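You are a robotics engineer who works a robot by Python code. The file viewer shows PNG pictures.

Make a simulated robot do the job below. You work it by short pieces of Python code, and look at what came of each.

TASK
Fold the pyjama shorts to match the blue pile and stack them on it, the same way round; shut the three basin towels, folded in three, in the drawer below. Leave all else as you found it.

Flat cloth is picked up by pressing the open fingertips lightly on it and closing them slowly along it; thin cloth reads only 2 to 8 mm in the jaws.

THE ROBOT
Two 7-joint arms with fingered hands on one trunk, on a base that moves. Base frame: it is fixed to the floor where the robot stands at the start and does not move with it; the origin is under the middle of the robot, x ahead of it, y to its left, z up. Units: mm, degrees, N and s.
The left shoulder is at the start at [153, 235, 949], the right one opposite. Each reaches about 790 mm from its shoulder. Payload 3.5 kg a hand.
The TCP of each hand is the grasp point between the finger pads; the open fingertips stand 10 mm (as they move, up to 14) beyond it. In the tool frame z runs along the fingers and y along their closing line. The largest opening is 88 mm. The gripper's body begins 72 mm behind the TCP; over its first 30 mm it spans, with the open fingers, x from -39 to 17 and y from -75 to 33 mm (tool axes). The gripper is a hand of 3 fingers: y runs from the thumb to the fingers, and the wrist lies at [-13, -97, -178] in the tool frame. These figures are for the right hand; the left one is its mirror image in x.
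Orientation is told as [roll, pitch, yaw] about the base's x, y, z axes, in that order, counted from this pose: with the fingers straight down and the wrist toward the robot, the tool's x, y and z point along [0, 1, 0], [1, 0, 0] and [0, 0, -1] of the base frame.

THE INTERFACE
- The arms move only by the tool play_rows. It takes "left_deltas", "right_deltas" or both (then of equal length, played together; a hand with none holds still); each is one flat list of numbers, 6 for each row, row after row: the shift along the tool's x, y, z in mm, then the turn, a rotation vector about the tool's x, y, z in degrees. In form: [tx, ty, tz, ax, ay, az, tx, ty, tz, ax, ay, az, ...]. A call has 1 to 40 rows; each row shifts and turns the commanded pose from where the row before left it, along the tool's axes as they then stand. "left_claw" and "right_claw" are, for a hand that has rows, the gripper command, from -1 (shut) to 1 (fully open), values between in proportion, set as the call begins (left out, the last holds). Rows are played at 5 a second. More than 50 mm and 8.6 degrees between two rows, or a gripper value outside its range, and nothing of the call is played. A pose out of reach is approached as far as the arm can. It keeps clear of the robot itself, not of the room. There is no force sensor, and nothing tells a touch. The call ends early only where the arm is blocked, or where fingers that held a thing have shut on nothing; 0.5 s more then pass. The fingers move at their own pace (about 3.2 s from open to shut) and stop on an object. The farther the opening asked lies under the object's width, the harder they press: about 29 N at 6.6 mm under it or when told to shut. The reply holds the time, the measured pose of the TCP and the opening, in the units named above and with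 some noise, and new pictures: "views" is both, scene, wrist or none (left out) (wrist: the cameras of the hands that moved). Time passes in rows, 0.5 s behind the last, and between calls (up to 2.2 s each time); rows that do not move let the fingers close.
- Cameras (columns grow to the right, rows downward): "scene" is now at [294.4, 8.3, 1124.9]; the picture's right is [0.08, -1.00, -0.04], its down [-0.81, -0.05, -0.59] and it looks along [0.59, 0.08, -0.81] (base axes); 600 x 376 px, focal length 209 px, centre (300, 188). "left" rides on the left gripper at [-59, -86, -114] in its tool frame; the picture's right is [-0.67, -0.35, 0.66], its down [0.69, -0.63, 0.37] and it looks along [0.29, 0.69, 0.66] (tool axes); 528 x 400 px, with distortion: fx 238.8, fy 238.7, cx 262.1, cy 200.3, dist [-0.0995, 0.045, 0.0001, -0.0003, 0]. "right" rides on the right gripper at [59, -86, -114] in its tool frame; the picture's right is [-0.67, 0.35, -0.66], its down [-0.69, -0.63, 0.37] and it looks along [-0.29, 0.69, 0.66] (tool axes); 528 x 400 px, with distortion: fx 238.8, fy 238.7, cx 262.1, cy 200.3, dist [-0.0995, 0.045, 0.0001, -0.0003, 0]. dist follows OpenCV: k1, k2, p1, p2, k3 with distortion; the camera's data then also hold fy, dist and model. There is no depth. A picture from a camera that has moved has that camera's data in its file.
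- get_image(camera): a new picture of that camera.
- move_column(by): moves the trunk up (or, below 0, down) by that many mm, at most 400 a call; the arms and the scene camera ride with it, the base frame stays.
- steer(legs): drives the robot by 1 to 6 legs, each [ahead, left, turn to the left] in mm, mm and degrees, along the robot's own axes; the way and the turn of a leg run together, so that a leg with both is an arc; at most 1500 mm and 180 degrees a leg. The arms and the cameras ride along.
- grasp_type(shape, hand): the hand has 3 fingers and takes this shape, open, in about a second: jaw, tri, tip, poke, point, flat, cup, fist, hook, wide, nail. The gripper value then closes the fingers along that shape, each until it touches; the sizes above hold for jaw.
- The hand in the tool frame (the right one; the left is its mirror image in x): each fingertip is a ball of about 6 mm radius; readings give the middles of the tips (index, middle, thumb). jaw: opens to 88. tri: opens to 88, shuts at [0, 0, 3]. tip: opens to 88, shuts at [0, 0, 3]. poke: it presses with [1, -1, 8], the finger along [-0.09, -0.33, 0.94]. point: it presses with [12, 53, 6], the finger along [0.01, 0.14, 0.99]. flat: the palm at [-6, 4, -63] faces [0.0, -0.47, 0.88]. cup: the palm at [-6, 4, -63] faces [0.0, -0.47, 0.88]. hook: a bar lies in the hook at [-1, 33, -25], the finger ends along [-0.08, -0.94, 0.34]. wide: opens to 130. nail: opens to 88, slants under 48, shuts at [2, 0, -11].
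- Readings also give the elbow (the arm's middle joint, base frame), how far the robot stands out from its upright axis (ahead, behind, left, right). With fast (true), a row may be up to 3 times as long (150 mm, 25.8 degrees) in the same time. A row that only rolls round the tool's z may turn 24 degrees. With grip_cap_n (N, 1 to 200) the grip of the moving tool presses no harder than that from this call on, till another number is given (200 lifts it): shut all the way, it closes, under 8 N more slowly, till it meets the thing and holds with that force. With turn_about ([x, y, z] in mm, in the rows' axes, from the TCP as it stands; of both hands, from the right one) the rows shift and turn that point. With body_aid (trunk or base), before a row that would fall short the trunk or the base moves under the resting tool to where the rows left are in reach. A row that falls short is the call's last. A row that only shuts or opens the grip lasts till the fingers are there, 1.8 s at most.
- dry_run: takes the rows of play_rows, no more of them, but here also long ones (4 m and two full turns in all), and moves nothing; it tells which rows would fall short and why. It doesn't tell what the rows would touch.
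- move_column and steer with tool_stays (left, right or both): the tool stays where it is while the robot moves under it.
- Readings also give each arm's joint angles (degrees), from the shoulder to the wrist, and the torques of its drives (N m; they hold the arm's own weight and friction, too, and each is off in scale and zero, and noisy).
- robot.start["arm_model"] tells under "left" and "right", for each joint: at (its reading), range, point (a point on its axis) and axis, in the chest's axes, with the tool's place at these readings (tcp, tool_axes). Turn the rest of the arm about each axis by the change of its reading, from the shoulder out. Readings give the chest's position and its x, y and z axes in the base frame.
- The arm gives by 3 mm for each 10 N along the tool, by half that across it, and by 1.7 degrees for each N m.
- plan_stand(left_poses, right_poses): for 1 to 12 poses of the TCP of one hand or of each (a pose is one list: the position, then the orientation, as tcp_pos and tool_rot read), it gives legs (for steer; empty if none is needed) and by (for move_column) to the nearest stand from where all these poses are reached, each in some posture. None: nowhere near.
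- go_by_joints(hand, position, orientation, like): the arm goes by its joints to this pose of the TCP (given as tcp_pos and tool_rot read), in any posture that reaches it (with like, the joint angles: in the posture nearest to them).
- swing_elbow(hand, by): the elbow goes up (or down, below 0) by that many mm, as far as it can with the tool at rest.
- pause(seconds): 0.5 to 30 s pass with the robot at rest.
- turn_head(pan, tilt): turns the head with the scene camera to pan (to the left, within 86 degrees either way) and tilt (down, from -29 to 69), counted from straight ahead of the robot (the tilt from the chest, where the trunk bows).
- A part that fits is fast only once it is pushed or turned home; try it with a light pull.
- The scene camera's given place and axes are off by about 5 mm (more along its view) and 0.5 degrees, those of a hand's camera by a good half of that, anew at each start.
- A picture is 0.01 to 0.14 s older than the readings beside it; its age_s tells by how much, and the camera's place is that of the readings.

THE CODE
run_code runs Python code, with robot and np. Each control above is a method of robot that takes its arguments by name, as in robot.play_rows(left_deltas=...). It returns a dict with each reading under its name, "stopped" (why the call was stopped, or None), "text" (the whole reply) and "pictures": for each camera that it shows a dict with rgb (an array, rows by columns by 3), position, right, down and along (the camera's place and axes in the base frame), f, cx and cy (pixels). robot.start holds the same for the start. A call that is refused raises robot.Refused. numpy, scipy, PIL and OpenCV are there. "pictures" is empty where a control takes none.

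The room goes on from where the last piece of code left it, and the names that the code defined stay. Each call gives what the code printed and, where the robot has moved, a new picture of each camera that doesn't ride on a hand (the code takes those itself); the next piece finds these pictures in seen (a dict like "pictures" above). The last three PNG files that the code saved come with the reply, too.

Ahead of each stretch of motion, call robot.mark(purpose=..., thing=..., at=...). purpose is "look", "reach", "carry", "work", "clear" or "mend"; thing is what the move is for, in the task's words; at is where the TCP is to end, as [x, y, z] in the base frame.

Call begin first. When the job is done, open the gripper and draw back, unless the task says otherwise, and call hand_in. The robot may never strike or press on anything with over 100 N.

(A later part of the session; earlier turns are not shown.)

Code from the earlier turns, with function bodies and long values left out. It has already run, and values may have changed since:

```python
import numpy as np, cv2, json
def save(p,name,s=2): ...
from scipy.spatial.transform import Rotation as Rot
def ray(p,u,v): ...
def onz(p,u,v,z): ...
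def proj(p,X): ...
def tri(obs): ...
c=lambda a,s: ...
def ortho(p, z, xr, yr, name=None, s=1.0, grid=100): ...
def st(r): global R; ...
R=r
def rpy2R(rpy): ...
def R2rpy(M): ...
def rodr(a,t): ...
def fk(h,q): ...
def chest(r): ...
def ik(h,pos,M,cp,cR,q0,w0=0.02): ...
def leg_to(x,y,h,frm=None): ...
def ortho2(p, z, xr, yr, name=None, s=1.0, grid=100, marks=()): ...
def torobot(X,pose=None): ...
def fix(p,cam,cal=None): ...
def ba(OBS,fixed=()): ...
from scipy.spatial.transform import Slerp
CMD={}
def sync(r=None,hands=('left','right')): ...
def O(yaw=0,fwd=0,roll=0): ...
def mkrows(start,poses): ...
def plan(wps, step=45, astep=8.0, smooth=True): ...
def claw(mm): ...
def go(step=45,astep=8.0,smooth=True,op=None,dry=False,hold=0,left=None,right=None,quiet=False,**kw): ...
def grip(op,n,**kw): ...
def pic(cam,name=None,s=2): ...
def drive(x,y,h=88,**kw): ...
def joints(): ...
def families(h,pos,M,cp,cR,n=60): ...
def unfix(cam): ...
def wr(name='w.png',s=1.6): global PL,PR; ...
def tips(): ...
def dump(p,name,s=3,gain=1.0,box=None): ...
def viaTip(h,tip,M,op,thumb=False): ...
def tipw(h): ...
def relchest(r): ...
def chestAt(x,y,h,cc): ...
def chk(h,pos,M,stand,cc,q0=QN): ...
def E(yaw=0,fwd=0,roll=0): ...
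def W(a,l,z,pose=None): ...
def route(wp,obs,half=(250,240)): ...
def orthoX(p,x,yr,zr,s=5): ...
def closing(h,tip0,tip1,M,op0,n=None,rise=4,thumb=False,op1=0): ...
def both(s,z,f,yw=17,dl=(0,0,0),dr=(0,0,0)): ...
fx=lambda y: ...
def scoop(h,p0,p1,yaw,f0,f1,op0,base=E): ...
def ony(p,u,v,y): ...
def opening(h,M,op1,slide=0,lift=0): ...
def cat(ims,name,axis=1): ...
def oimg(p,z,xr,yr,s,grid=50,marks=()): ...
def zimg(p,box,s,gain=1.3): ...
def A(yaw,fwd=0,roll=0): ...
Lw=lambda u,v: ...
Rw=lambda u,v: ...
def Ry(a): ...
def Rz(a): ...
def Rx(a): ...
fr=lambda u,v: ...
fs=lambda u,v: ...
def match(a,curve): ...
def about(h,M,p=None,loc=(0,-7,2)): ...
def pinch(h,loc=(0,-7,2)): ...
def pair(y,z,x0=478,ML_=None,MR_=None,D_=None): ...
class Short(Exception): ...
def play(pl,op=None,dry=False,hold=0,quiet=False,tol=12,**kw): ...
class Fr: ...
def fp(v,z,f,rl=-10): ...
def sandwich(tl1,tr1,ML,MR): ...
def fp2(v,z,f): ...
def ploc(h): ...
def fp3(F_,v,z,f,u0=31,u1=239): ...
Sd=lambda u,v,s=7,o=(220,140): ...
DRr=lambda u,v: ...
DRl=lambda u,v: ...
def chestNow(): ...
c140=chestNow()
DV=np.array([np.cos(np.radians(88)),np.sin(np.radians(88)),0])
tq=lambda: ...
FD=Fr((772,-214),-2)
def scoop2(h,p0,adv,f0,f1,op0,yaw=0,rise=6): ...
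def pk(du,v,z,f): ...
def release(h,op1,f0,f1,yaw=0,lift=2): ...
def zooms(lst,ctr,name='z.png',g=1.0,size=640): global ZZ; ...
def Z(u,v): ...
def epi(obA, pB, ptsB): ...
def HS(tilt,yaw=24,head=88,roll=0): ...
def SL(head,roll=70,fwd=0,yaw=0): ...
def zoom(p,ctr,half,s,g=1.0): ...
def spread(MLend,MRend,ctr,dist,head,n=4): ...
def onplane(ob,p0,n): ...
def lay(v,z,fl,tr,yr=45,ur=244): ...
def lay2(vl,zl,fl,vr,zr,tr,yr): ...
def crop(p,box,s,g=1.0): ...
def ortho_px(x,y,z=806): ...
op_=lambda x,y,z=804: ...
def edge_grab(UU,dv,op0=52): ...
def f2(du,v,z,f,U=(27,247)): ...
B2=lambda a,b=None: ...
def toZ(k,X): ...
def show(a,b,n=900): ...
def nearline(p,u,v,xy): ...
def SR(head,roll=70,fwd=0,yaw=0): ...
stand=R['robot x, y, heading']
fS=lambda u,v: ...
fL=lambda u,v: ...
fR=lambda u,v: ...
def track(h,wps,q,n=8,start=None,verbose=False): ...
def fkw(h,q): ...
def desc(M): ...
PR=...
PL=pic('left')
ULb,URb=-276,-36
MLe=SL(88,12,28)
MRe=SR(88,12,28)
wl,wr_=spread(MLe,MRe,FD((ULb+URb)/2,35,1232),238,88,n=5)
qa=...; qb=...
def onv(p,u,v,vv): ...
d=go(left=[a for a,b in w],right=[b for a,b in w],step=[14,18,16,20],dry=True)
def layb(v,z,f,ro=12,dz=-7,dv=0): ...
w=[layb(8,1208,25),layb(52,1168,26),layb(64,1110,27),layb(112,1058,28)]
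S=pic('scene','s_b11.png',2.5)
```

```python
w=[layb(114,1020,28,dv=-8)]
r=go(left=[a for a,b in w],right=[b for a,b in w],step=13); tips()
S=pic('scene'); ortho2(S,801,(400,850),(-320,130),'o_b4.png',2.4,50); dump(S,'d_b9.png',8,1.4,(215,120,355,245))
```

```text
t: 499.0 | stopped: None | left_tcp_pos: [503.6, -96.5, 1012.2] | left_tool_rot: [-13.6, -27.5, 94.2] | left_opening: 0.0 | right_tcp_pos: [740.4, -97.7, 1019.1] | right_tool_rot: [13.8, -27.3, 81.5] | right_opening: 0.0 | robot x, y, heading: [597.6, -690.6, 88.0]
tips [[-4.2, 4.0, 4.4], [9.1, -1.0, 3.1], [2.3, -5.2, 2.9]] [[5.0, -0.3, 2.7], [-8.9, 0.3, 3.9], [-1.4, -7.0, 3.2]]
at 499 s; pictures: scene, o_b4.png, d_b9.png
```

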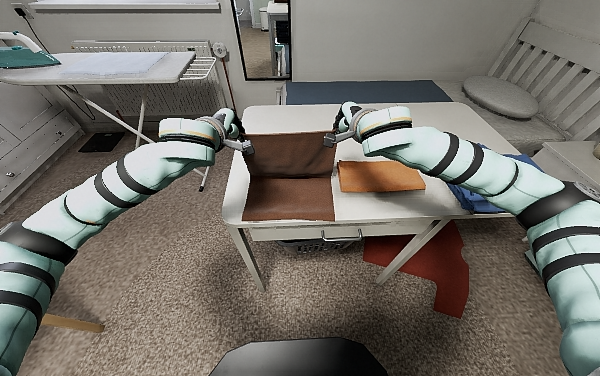

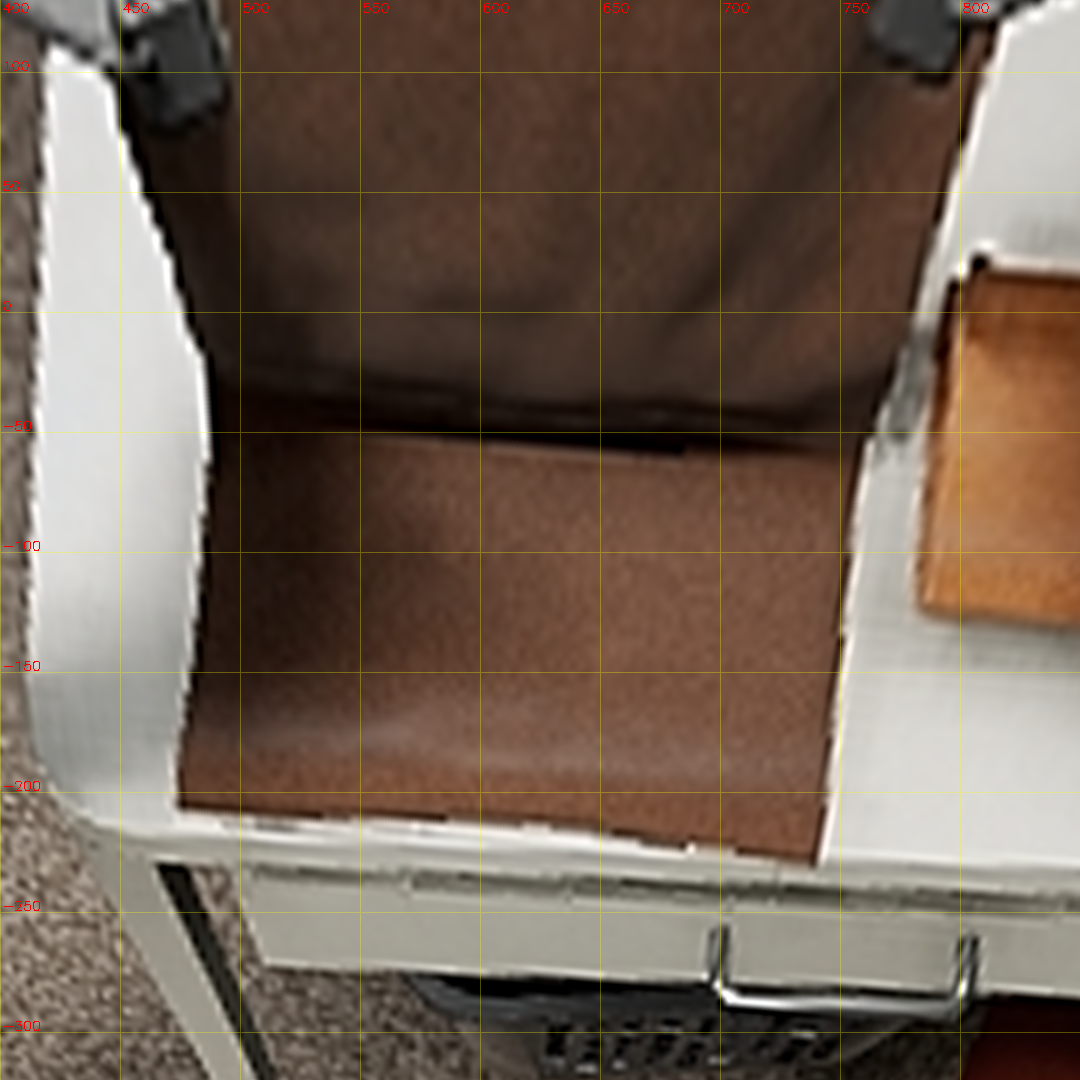

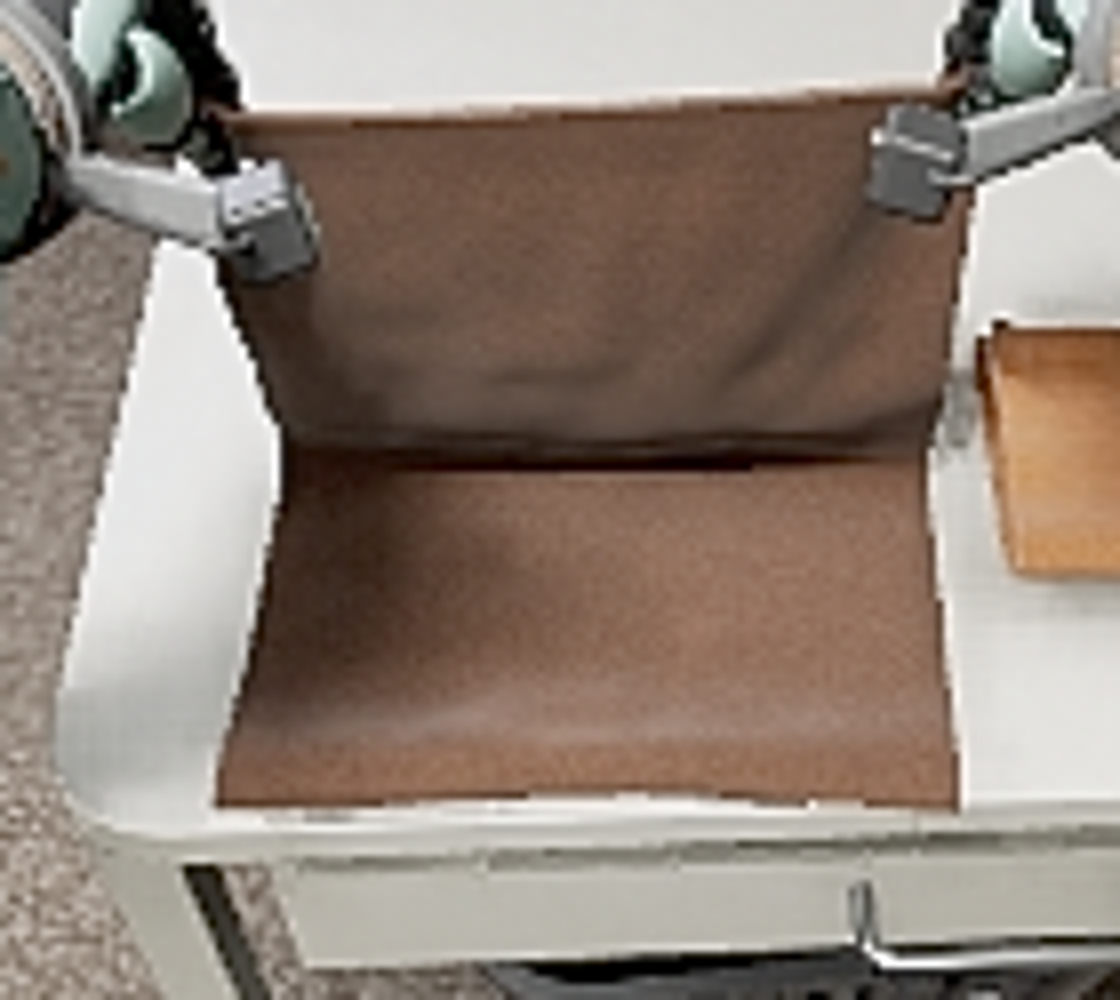

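```python
FB=Fr((607.5,-217.5),-5)
def lb(v,z,f,dv=0,dz=0,ro=12): return (FB(-118.5,v+dv,z+dz),SL(85,ro,f)),(FB(118.5,v,z),SR(85,ro,f))
w=[lb(200,992,29,-3,-6),lb(266,958,30,-3,-5),lb(286,926,31,-2,-5),lb(272,897,31,1,-4),lb(232,866,30,4,-2),lb(186,827,27,7,0)]
d=go(left=[a for a,b in w],right=[b for a,b in w],step=[22,20,16,15,16,15],astep=6,dry=True)
if 'every row' in d['text']:
    robot.mark(purpose='work',thing='fold the far third of the brown basin towel over the middle',at=[float(x) for x in w[-1][0][0]])
    r=go(left=[a for a,b in w],right=[b for a,b in w],step=[22,20,16,15,16,15],astep=6); joints(); tips()
    S=pic('scene'); wr('w_b12.png'); ortho2(S,808,(400,850),(-320,130),'o_b5.png',2.4,50)
```

```text
DRY 20 every row is in reach
left fingertips at the last pose, as now bent (base frame): [[514.0, -8.0, 826.0], [500.0, -12.0, 822.0], [507.0, -16.0, 821.0]]
right fingertips at the last pose, as now bent (base frame): [[738.0, -41.0, 825.0], [751.0, -40.0, 821.0], [743.0, -46.0, 820.0]]
t: 504.2 | stopped: None | left_tcp_pos: [508.1, -12.3, 826.8] | left_tool_rot: [-13.4, -26.4, 91.2] | left_opening: 0.0 | right_tcp_pos: [743.2, -41.8, 826.2] | right_tool_rot: [13.2, -26.2, 79.2] | right_opening: 0.0 | robot x, y, heading: [597.6, -690.6, 88.0]
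[[53.0, 35.2, -46.6, 84.4, 16.5, -53.8, 87.7], [55.8, 38.9, -55.3, 90.5, 16.4, -65.1, 104.7]] [[256.0, -384.0, 948.0], [978.0, -405.0, 964.0]] [-199.0, 256.0]
tips [[-5.3, 4.0, 3.0], [9.1, -1.0, 3.1], [2.3, -5.2, 2.9]] [[5.0, -0.3, 2.7], [-8.9, 0.3, 3.9], [-1.4, -7.0, 3.2]]
at 504 s; pictures: scene, w_b12.png, o_b5.png
```

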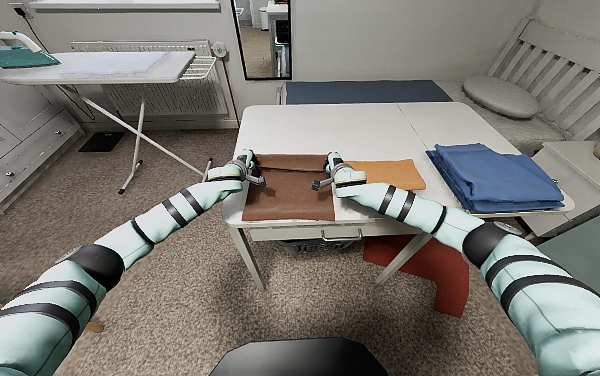

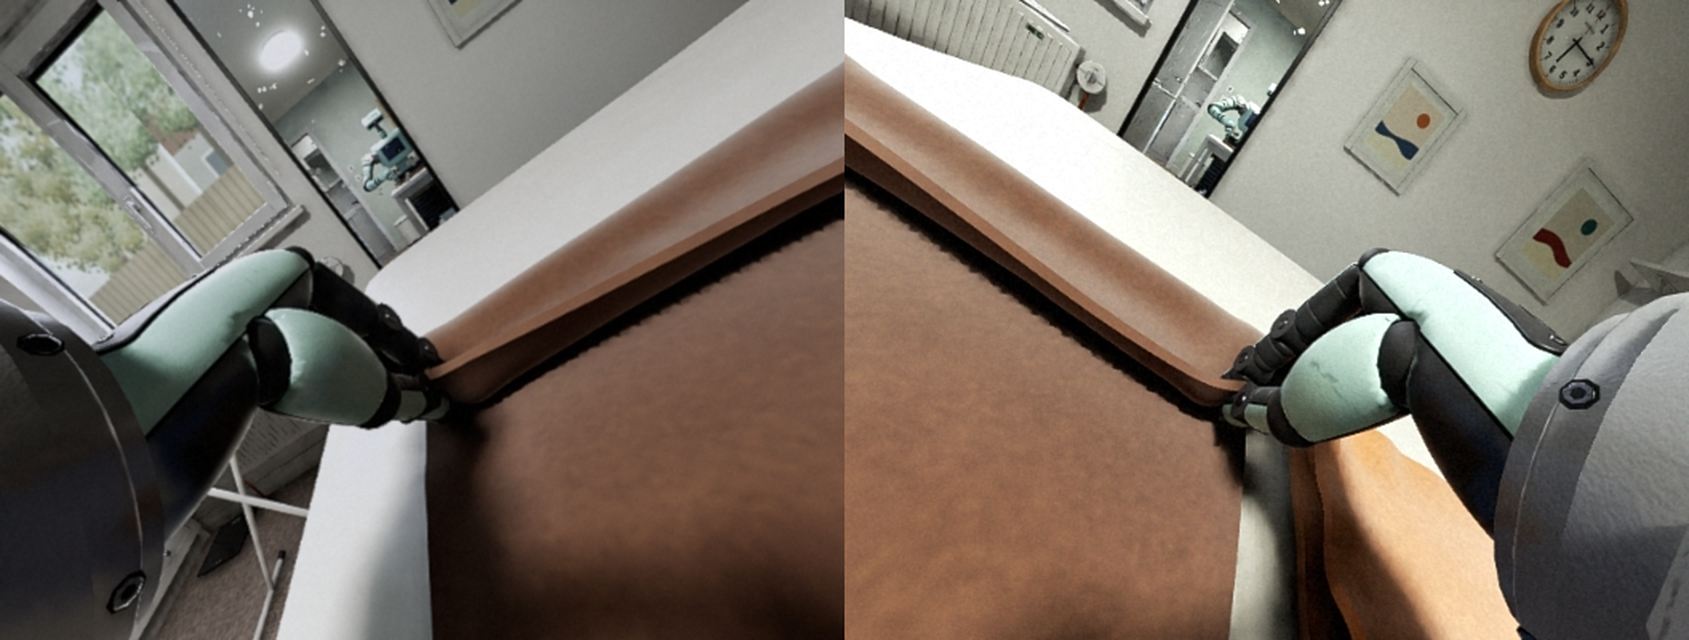

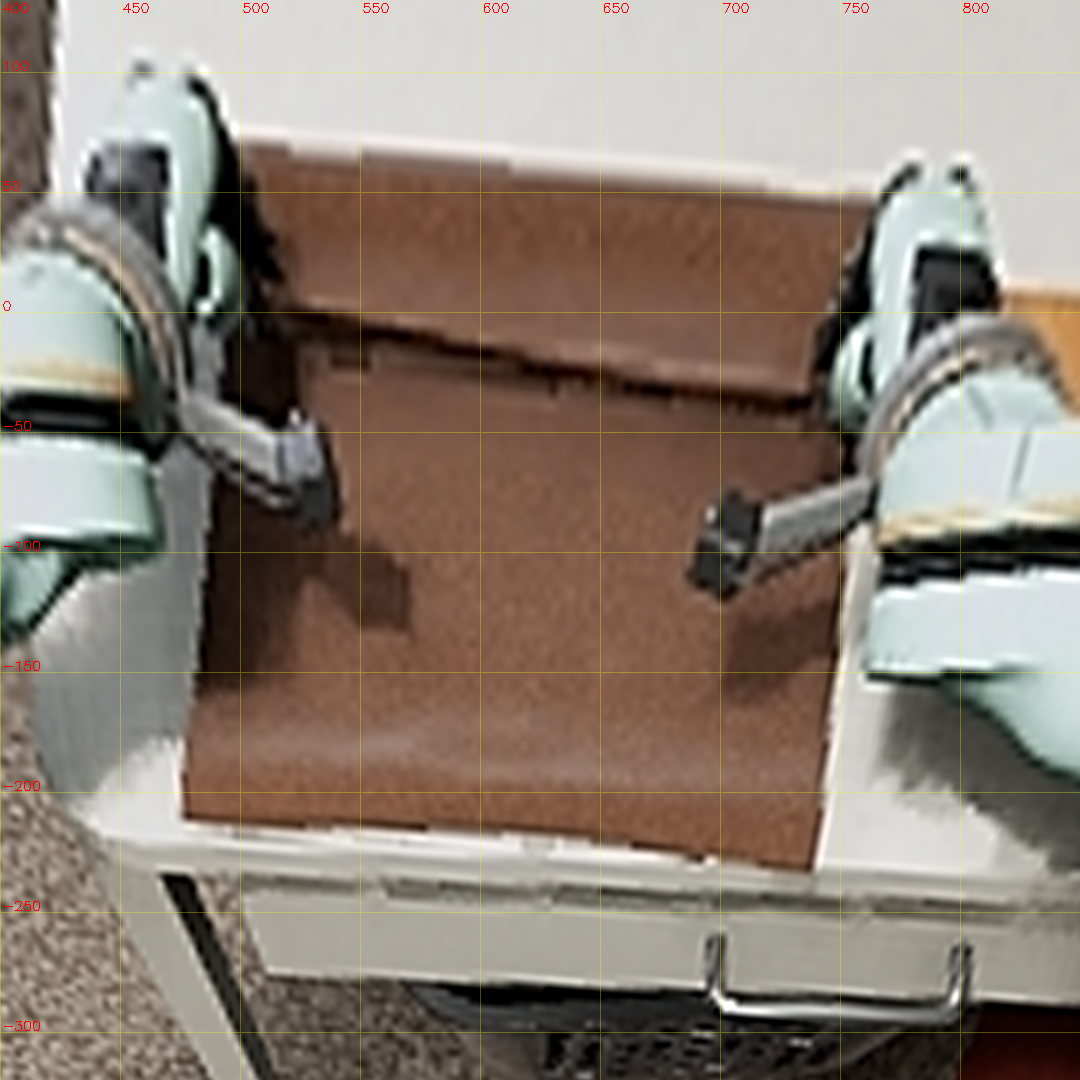

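```python
w=[lb(177,826,27,4,0)]
r=go(left=[a for a,b in w],right=[b for a,b in w],step=8)
robot.mark(purpose='clear',thing='far third of the brown basin towel',at=[float(x) for x in FB(-115,140,835)])
Mf=O(-3,9); pl={}; n=11
for h in ('left','right'):
    p0,M0=CMD[h]; tip=p0+M0@np.array([2 if h=='left' else -2,2,3.]); sl=Slerp([0,1],Rot.from_matrix([M0,Mf])); pl[h]=[]
    for k in range(1,n+1):
        op=min(58,5.5*(k-0.3)); t=k/n
        pl[h].append(viaTip(h,tip+FB.v*(4*min(1,k/2)-10*t*t)+[0,0,2+8*t],sl(min(1,t*1.25)).as_matrix(),op))
r=play(pl,op=B2(58)); print(tipw('left'),tipw('right'))
S=pic('scene'); wr('w_b13.png'); ortho2(S,808,(400,850),(-320,130),'o_b6.png',2.4,50)
```

```text
t: 505.6 | stopped: None | left_tcp_pos: [506.9, -24.7, 825.4] | left_tool_rot: [-13.4, -26.4, 91.2] | left_opening: 0.0 | right_tcp_pos: [742.0, -50.7, 825.1] | right_tool_rot: [13.2, -26.2, 79.2] | right_opening: 0.0 | robot x, y, heading: [597.6, -690.6, 88.0]
t: 508.3 | stopped: None | left_tcp_pos: [504.1, -63.1, 831.0] | left_tool_rot: [-0.1, -9.2, 85.0] | left_opening: 56.8 | right_tcp_pos: [738.1, -88.4, 830.5] | right_tool_rot: [0.0, -9.1, 84.8] | right_opening: 58.4 | robot x, y, heading: [597.6, -690.6, 88.0]
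[[511.9 -28.6 833.3]
 [497.9 -27.2 833.9]
 [500.4 -97.8 823.2]] [[ 735.8  -53.   832.7]
 [ 750.1  -54.   833.1]
 [ 734.8 -123.5  822.2]]
at 508 s; pictures: scene, w_b13.png, o_b6.png
```

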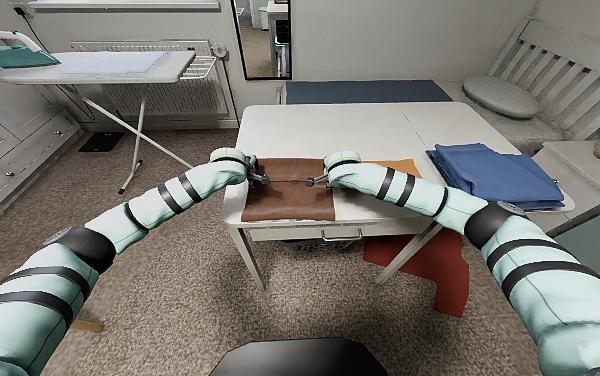

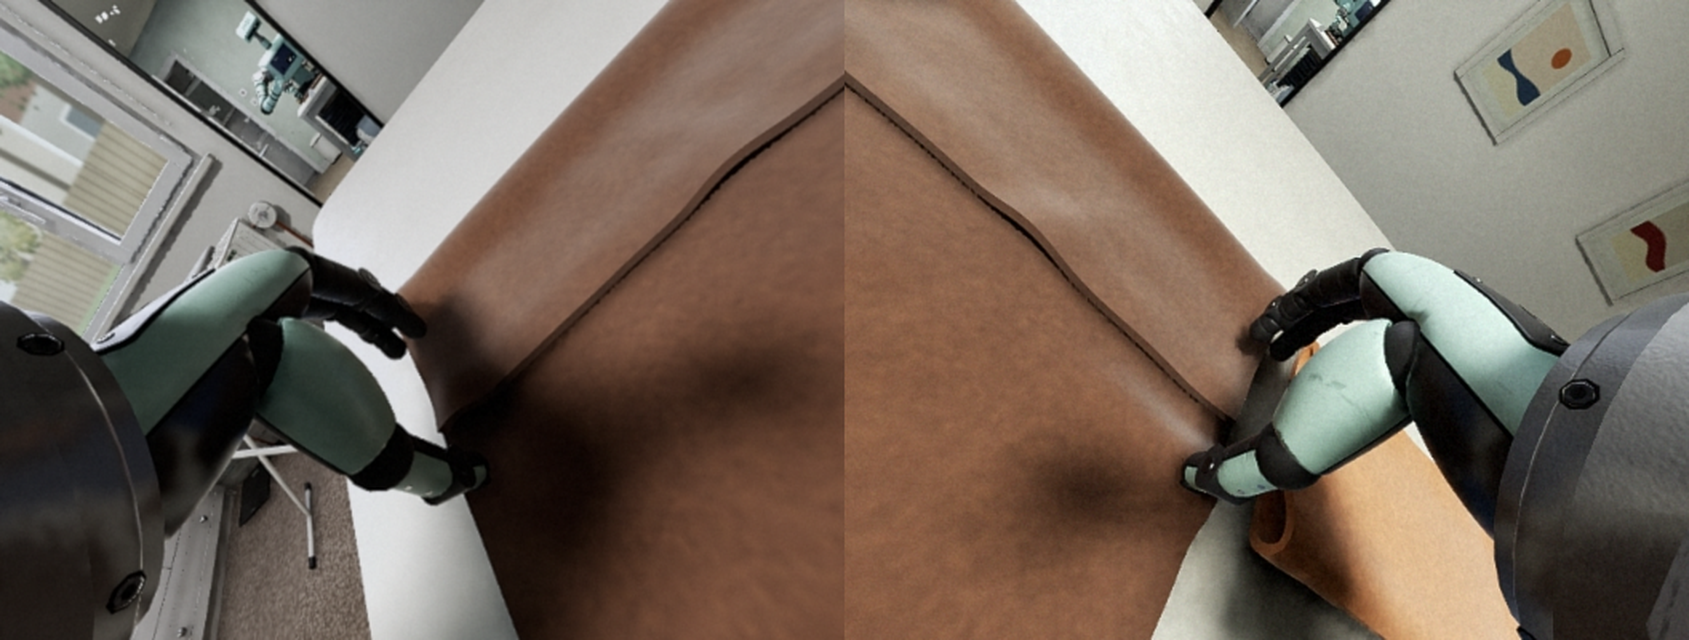

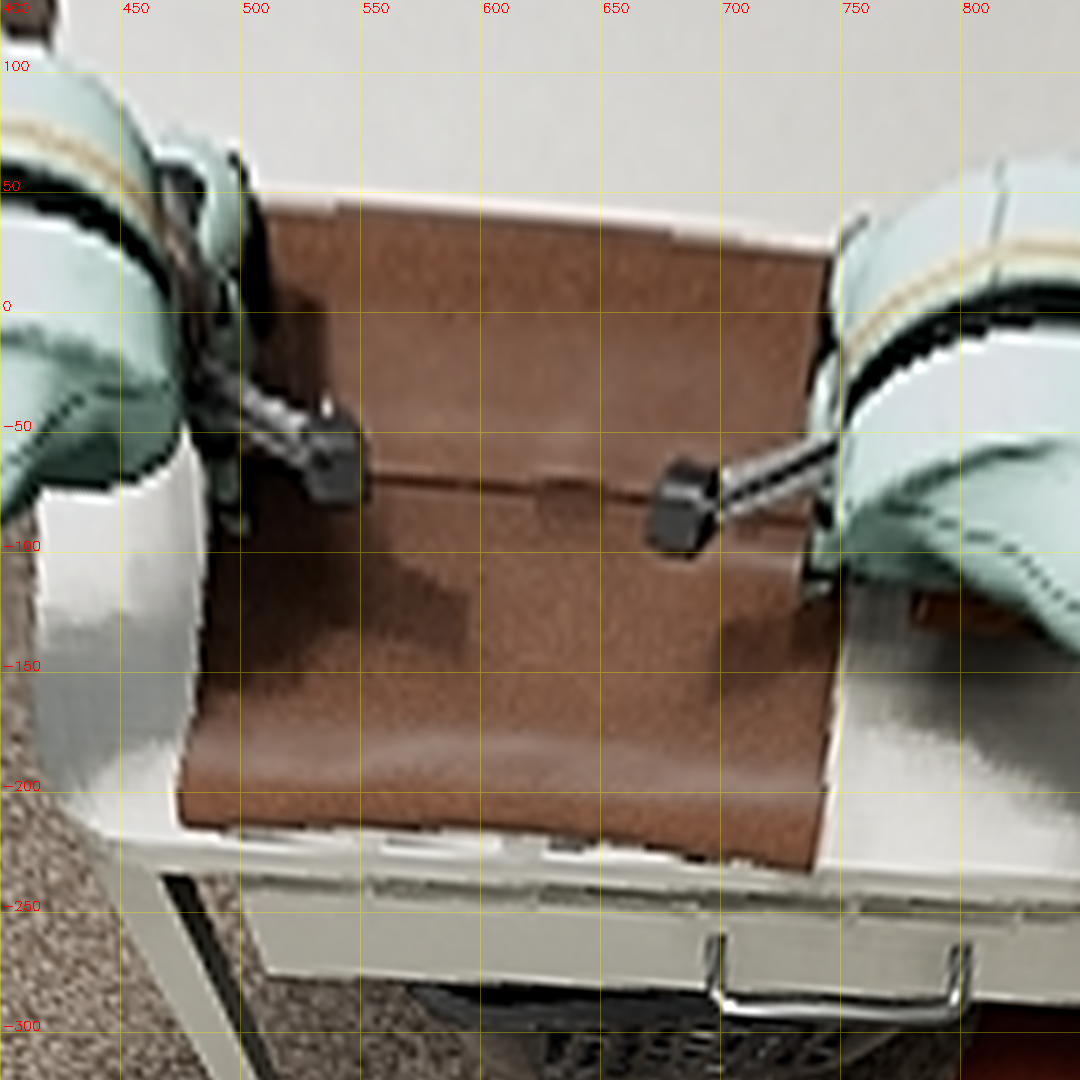

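```python
acc=np.mean([pic('scene')['rgb'].astype(float) for _ in range(10)],0); SA=dict(S,rgb=acc.astype(np.uint8))
dump(SA,'d_b10.png',14,1.6,(232,190,346,232))
print(proj(PL,FB(-133,20,806)),proj(PR,FB(133,20,806)))
dump(PL,'d_b11.png',2.5,1.8); 
```

```text
[408.1  633.74] [108.34 609.59]
at 508 s; pictures: d_b10.png, d_b11.png
```

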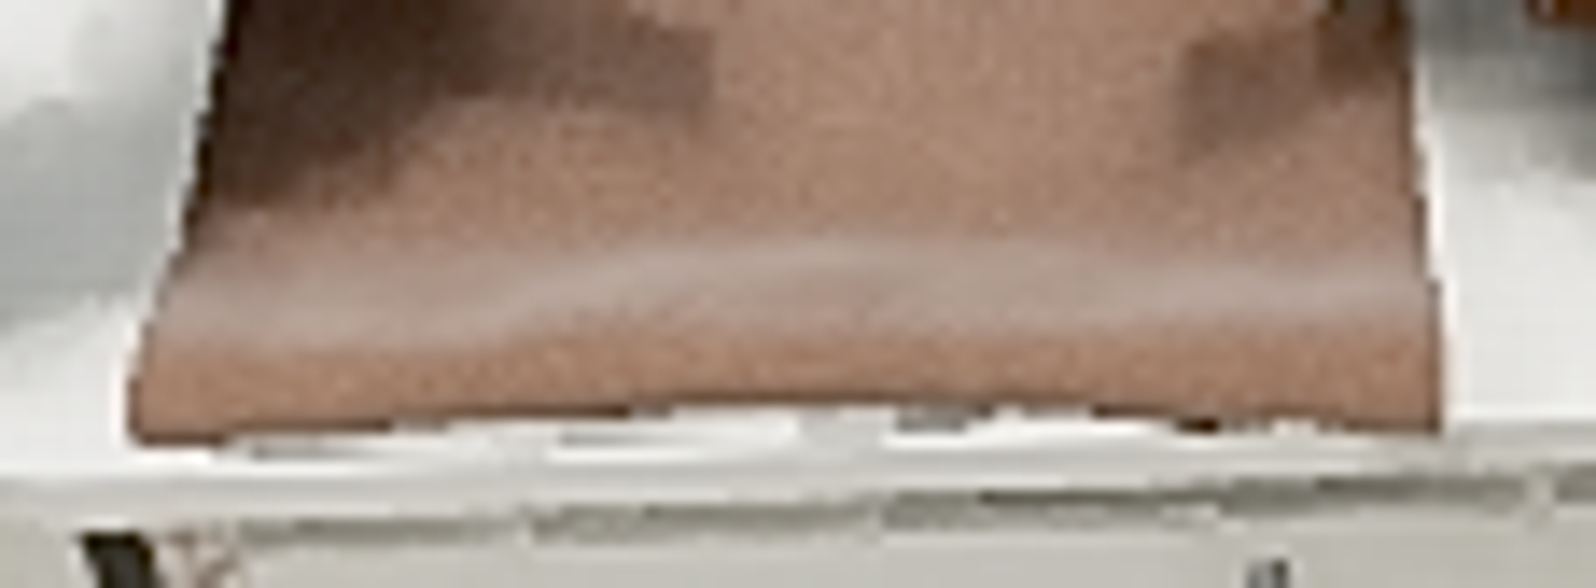

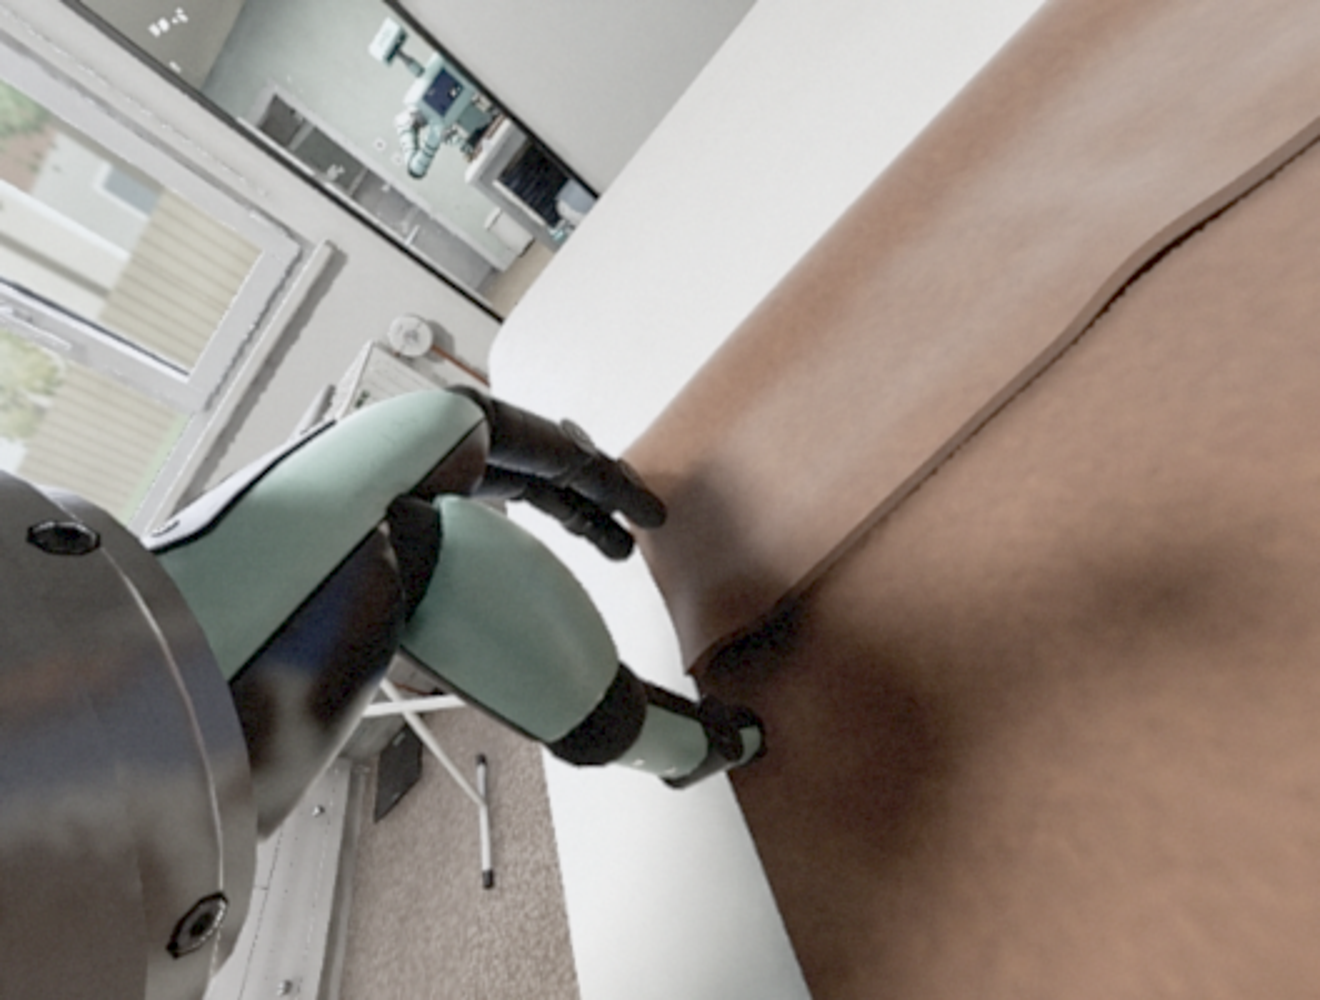

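```python
def ray2(p,u,v):
    o,d=ray(p,u,v); return FB.inv(o),np.array([d@FB.u,d@FB.v,d[2]])
def prof(p,u,v,zs=(800,810,820,830)):
    o,d=ray2(p,u,v); return [tuple((o+d*(z-o[2])/d[2])[:2].round()) for z in zs]
wl_=lambda u,v:(PL,c(u,1.6),c(v,1.6)); wr2=lambda u,v:(PR,c(u,1.6)-528,c(v,1.6))
print('far sil L',prof(*wl_(540,150)),prof(*wl_(660,20)))
print('far sil R',prof(*wr2(1140,135)),prof(*wr2(1030,12)))
sp=lambda x,y:(S,)+tuple(proj(S,np.array([x,y,808.])))
print('far sil S',prof(*sp(550,43)),prof(*sp(700,29)))
print('edge L',prof(*wl_(600,297),(803,806)),prof(*wl_(800,118),(803,806)),prof(*wl_(445,432),(803,806,812)))
print('edge R',prof(*wr2(1150,355),(803,806)),prof(*wr2(900,137),(803,806)),prof(*wr2(1225,420),(803,806)))
print('near',prof(*sp(480,-215),(803,810)),prof(*sp(610,-217),(803,810)),prof(*sp(735,-233),(803,810)))
print('sides',prof(*wl_(490,560),(802,)),prof(*wl_(515,635),(802,)),prof(*wr2(1185,560),(802,)),prof(*wr2(1153,635),(802,)))
```

```text
far sil L [(np.float64(2.0), np.float64(268.0)), (np.float64(-3.0), np.float64(251.0)), (np.float64(-7.0), np.float64(233.0)), (np.float64(-12.0), np.float64(216.0))] [(np.float64(97.0), np.float64(271.0)), (np.float64(85.0), np.float64(253.0)), (np.float64(74.0), np.float64(235.0)), (np.float64(62.0), np.float64(218.0))]
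far sil R [(np.float64(-6.0), np.float64(275.0)), (np.float64(-0.0), np.float64(257.0)), (np.float64(5.0), np.float64(239.0)), (np.float64(10.0), np.float64(221.0))] [(np.float64(-96.0), np.float64(279.0)), (np.float64(-84.0), np.float64(261.0)), (np.float64(-72.0), np.float64(242.0)), (np.float64(-60.0), np.float64(224.0))]
far sil S [(np.float64(-82.0), np.float64(263.0)), (np.float64(-80.0), np.float64(252.0)), (np.float64(-77.0), np.float64(241.0)), (np.float64(-75.0), np.float64(230.0))] [(np.float64(71.0), np.float64(262.0)), (np.float64(71.0), np.float64(251.0)), (np.float64(70.0), np.float64(240.0)), (np.float64(69.0), np.float64(229.0))]
edge L [(np.float64(-44.0), np.float64(147.0)), (np.float64(-44.0), np.float64(144.0))] [(np.float64(44.0), np.float64(147.0)), (np.float64(42.0), np.float64(145.0))] [(np.float64(-134.0), np.float64(147.0)), (np.float64(-132.0), np.float64(145.0)), (np.float64(-129.0), np.float64(140.0))]
edge R [(np.float64(85.0), np.float64(145.0)), (np.float64(84.0), np.float64(142.0))] [(np.float64(-31.0), np.float64(143.0)), (np.float64(-29.0), np.float64(141.0))] [(np.float64(130.0), np.float64(145.0)), (np.float64(129.0), np.float64(143.0))]
near [(np.float64(-129.0), np.float64(-6.0)), (np.float64(-127.0), np.float64(-10.0))] [(np.float64(2.0), np.float64(4.0)), (np.float64(3.0), np.float64(-1.0))] [(np.float64(129.0), np.float64(-1.0)), (np.float64(128.0), np.float64(-6.0))]
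sides [(np.float64(-136.0), np.float64(90.0))] [(np.float64(-137.0), np.float64(67.0))] [(np.float64(137.0), np.float64(86.0))] [(np.float64(136.0), np.float64(63.0))]
at 508 s; pictures: none, as the robot has not moved
```

```python
Mv=O(-3,-2); opn={'left':57.5,'right':58}
def ft(h,v,z,M=Mv,u=108): return viaTip(h,FB(-u if h=='left' else u,v,z),M,opn[h])
w={h:[ft(h,222,834,O(-3,3),114),ft(h,248,829),ft(h,247,820),ft(h,226,818),ft(h,204,817)] for h in ('left','right')}
d=go(left=w['left'],right=w['right'],step=[20,14,6,8,8],astep=5,dry=True)
if 'every row' in d['text']:
    robot.mark(purpose='mend',thing='short flap of the brown basin towel: roll it out to a full third',at=[float(x) for x in w['left'][-1][0]])
    r=go(left=w['left'],right=w['right'],step=[20,14,6,8,8],astep=5); print([FB.inv(t) for h in w for t in tipw(h)])
    S=pic('scene'); wr('w_b14.png'); ortho2(S,808,(400,850),(-320,130),'o_b7.png',2.4,50)
```

```text
DRY 12 every row is in reach
left fingertips at the last pose, as now bent (base frame): [[527.0, -3.0, 816.0], [513.0, -2.0, 816.0], [514.0, -74.0, 820.0]]
right fingertips at the last pose, as now bent (base frame): [[727.0, -22.0, 817.0], [741.0, -23.0, 817.0], [726.0, -93.0, 819.0]]
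t: 511.1 | stopped: None | left_tcp_pos: [518.7, -37.8, 820.6] | left_tool_rot: [-0.2, 1.8, 84.9] | left_opening: 56.8 | right_tcp_pos: [729.0, -57.2, 820.5] | right_tool_rot: [-0.1, 2.1, 84.8] | right_opening: 58.4 | robot x, y, heading: [597.6, -690.6, 88.0]
[array([-99.2, 206.1, 816.2]), array([-113.3,  206.4,  816.8]), array([-104.9,  135.6,  819.6]), array([101.7, 205. , 815.8]), array([116. , 205.4, 816.2]), array([106.8, 134.1, 819.2])]
at 511 s; pictures: scene, w_b14.png, o_b7.png
```

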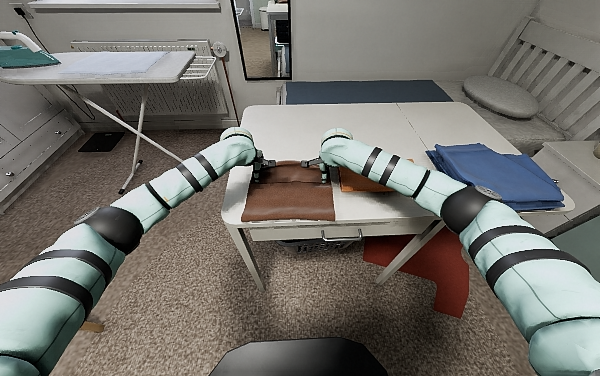

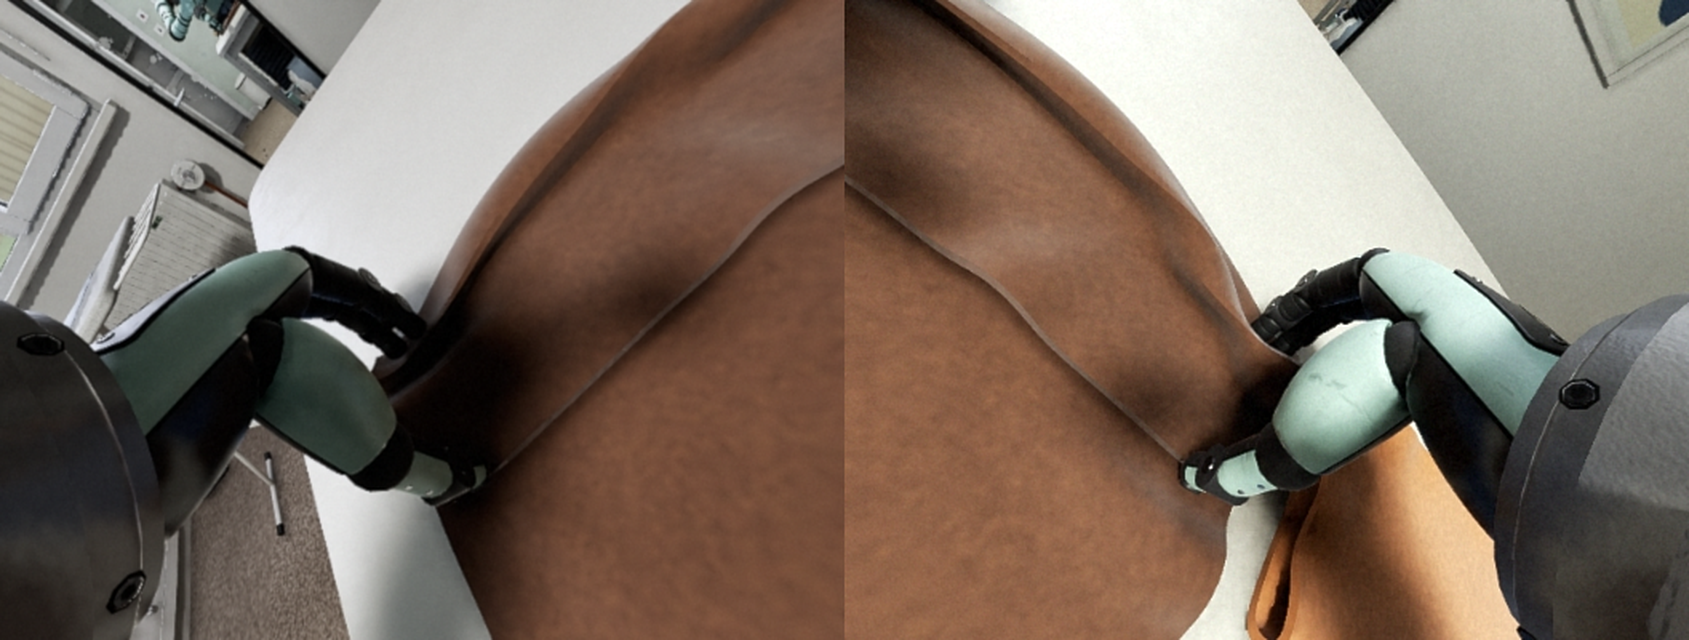

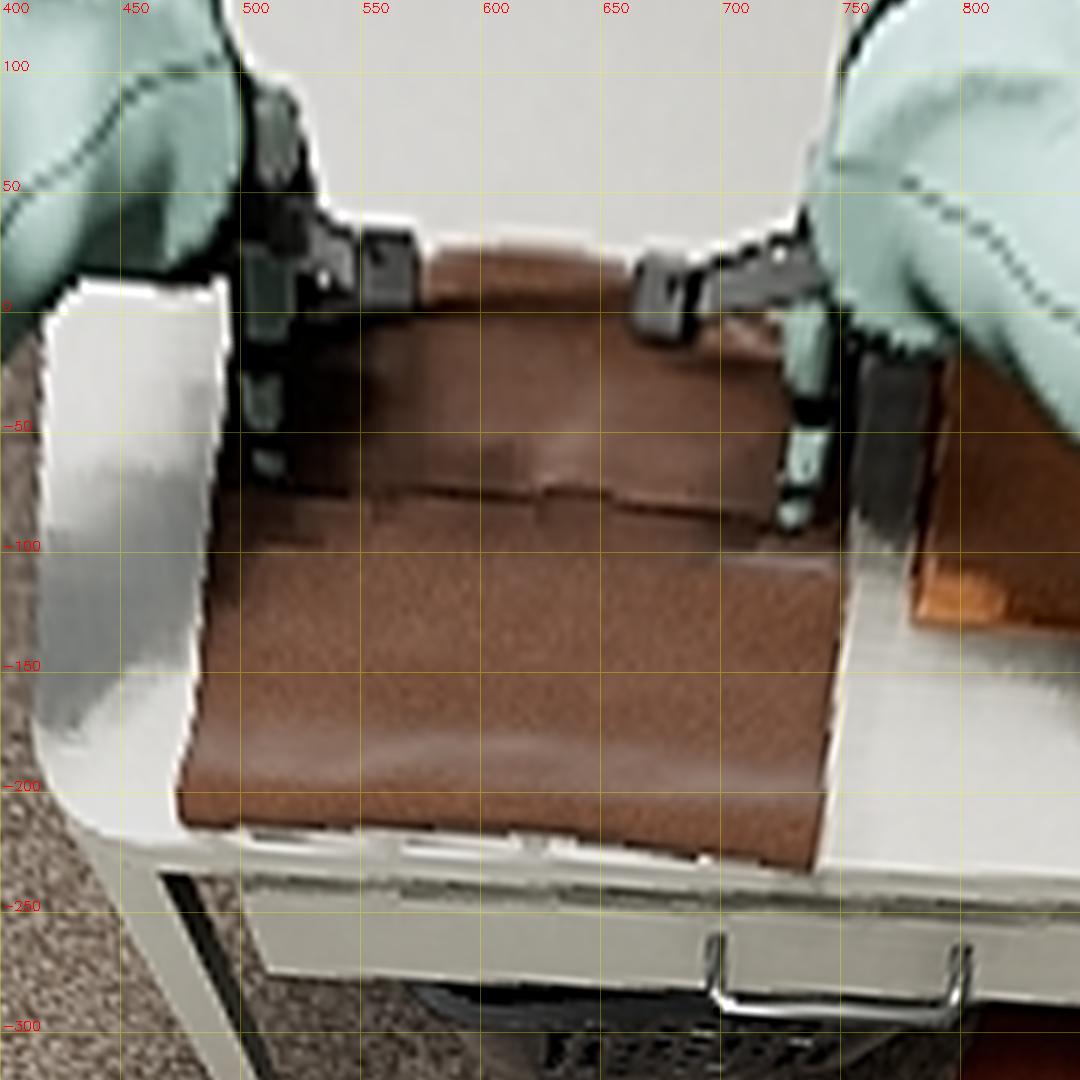

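```python
dump(PL,'d_b12.png',3.2,1.8,(200,0,528,400)); dump(PR,'d_b13.png',3.2,1.6,(0,0,328,400))
acc=np.mean([pic('scene')['rgb'].astype(float) for _ in range(6)],0); SA=dict(S,rgb=acc.astype(np.uint8))
dump(SA,'d_b14.png',13,1.6,(232,150,346,232))
fm=lambda L:[tuple(int(x) for x in t) for t in L]
zs=(810,820,830,840)
print('sil L',fm(prof(*wl_(470,222),zs)),fm(prof(*wl_(540,128),zs)),fm(prof(*wl_(640,45),zs)))
print('sil R',fm(prof(*wr2(1225,250),zs)),fm(prof(*wr2(1150,135),zs)),fm(prof(*wr2(1020,30),zs)))
print('sil S',fm(prof(*sp(620,26),zs)))
print('edge',fm(prof(*wl_(520,445),(806,))),fm(prof(*wl_(700,285),(806,))),fm(prof(*wr2(1160,440),(806,))),fm(prof(*wr2(950,255),(806,))))
```

```text
sil L [(-47, 237), (-47, 226), (-47, 214), (-46, 203)] [(9, 248), (5, 235), (1, 223), (-4, 210)] [(59, 236), (51, 225), (43, 213), (35, 202)]
sil R [(67, 230), (65, 219), (64, 208), (63, 197)] [(2, 248), (6, 236), (10, 223), (13, 211)] [(-59, 232), (-51, 221), (-42, 210), (-34, 199)]
sil S [(-9, 242), (-8, 231), (-7, 220), (-6, 209)]
edge [(-89, 137)] [(-9, 140)] [(93, 139)] [(3, 142)]
at 511 s; pictures: d_b12.png, d_b13.png, d_b14.png
```

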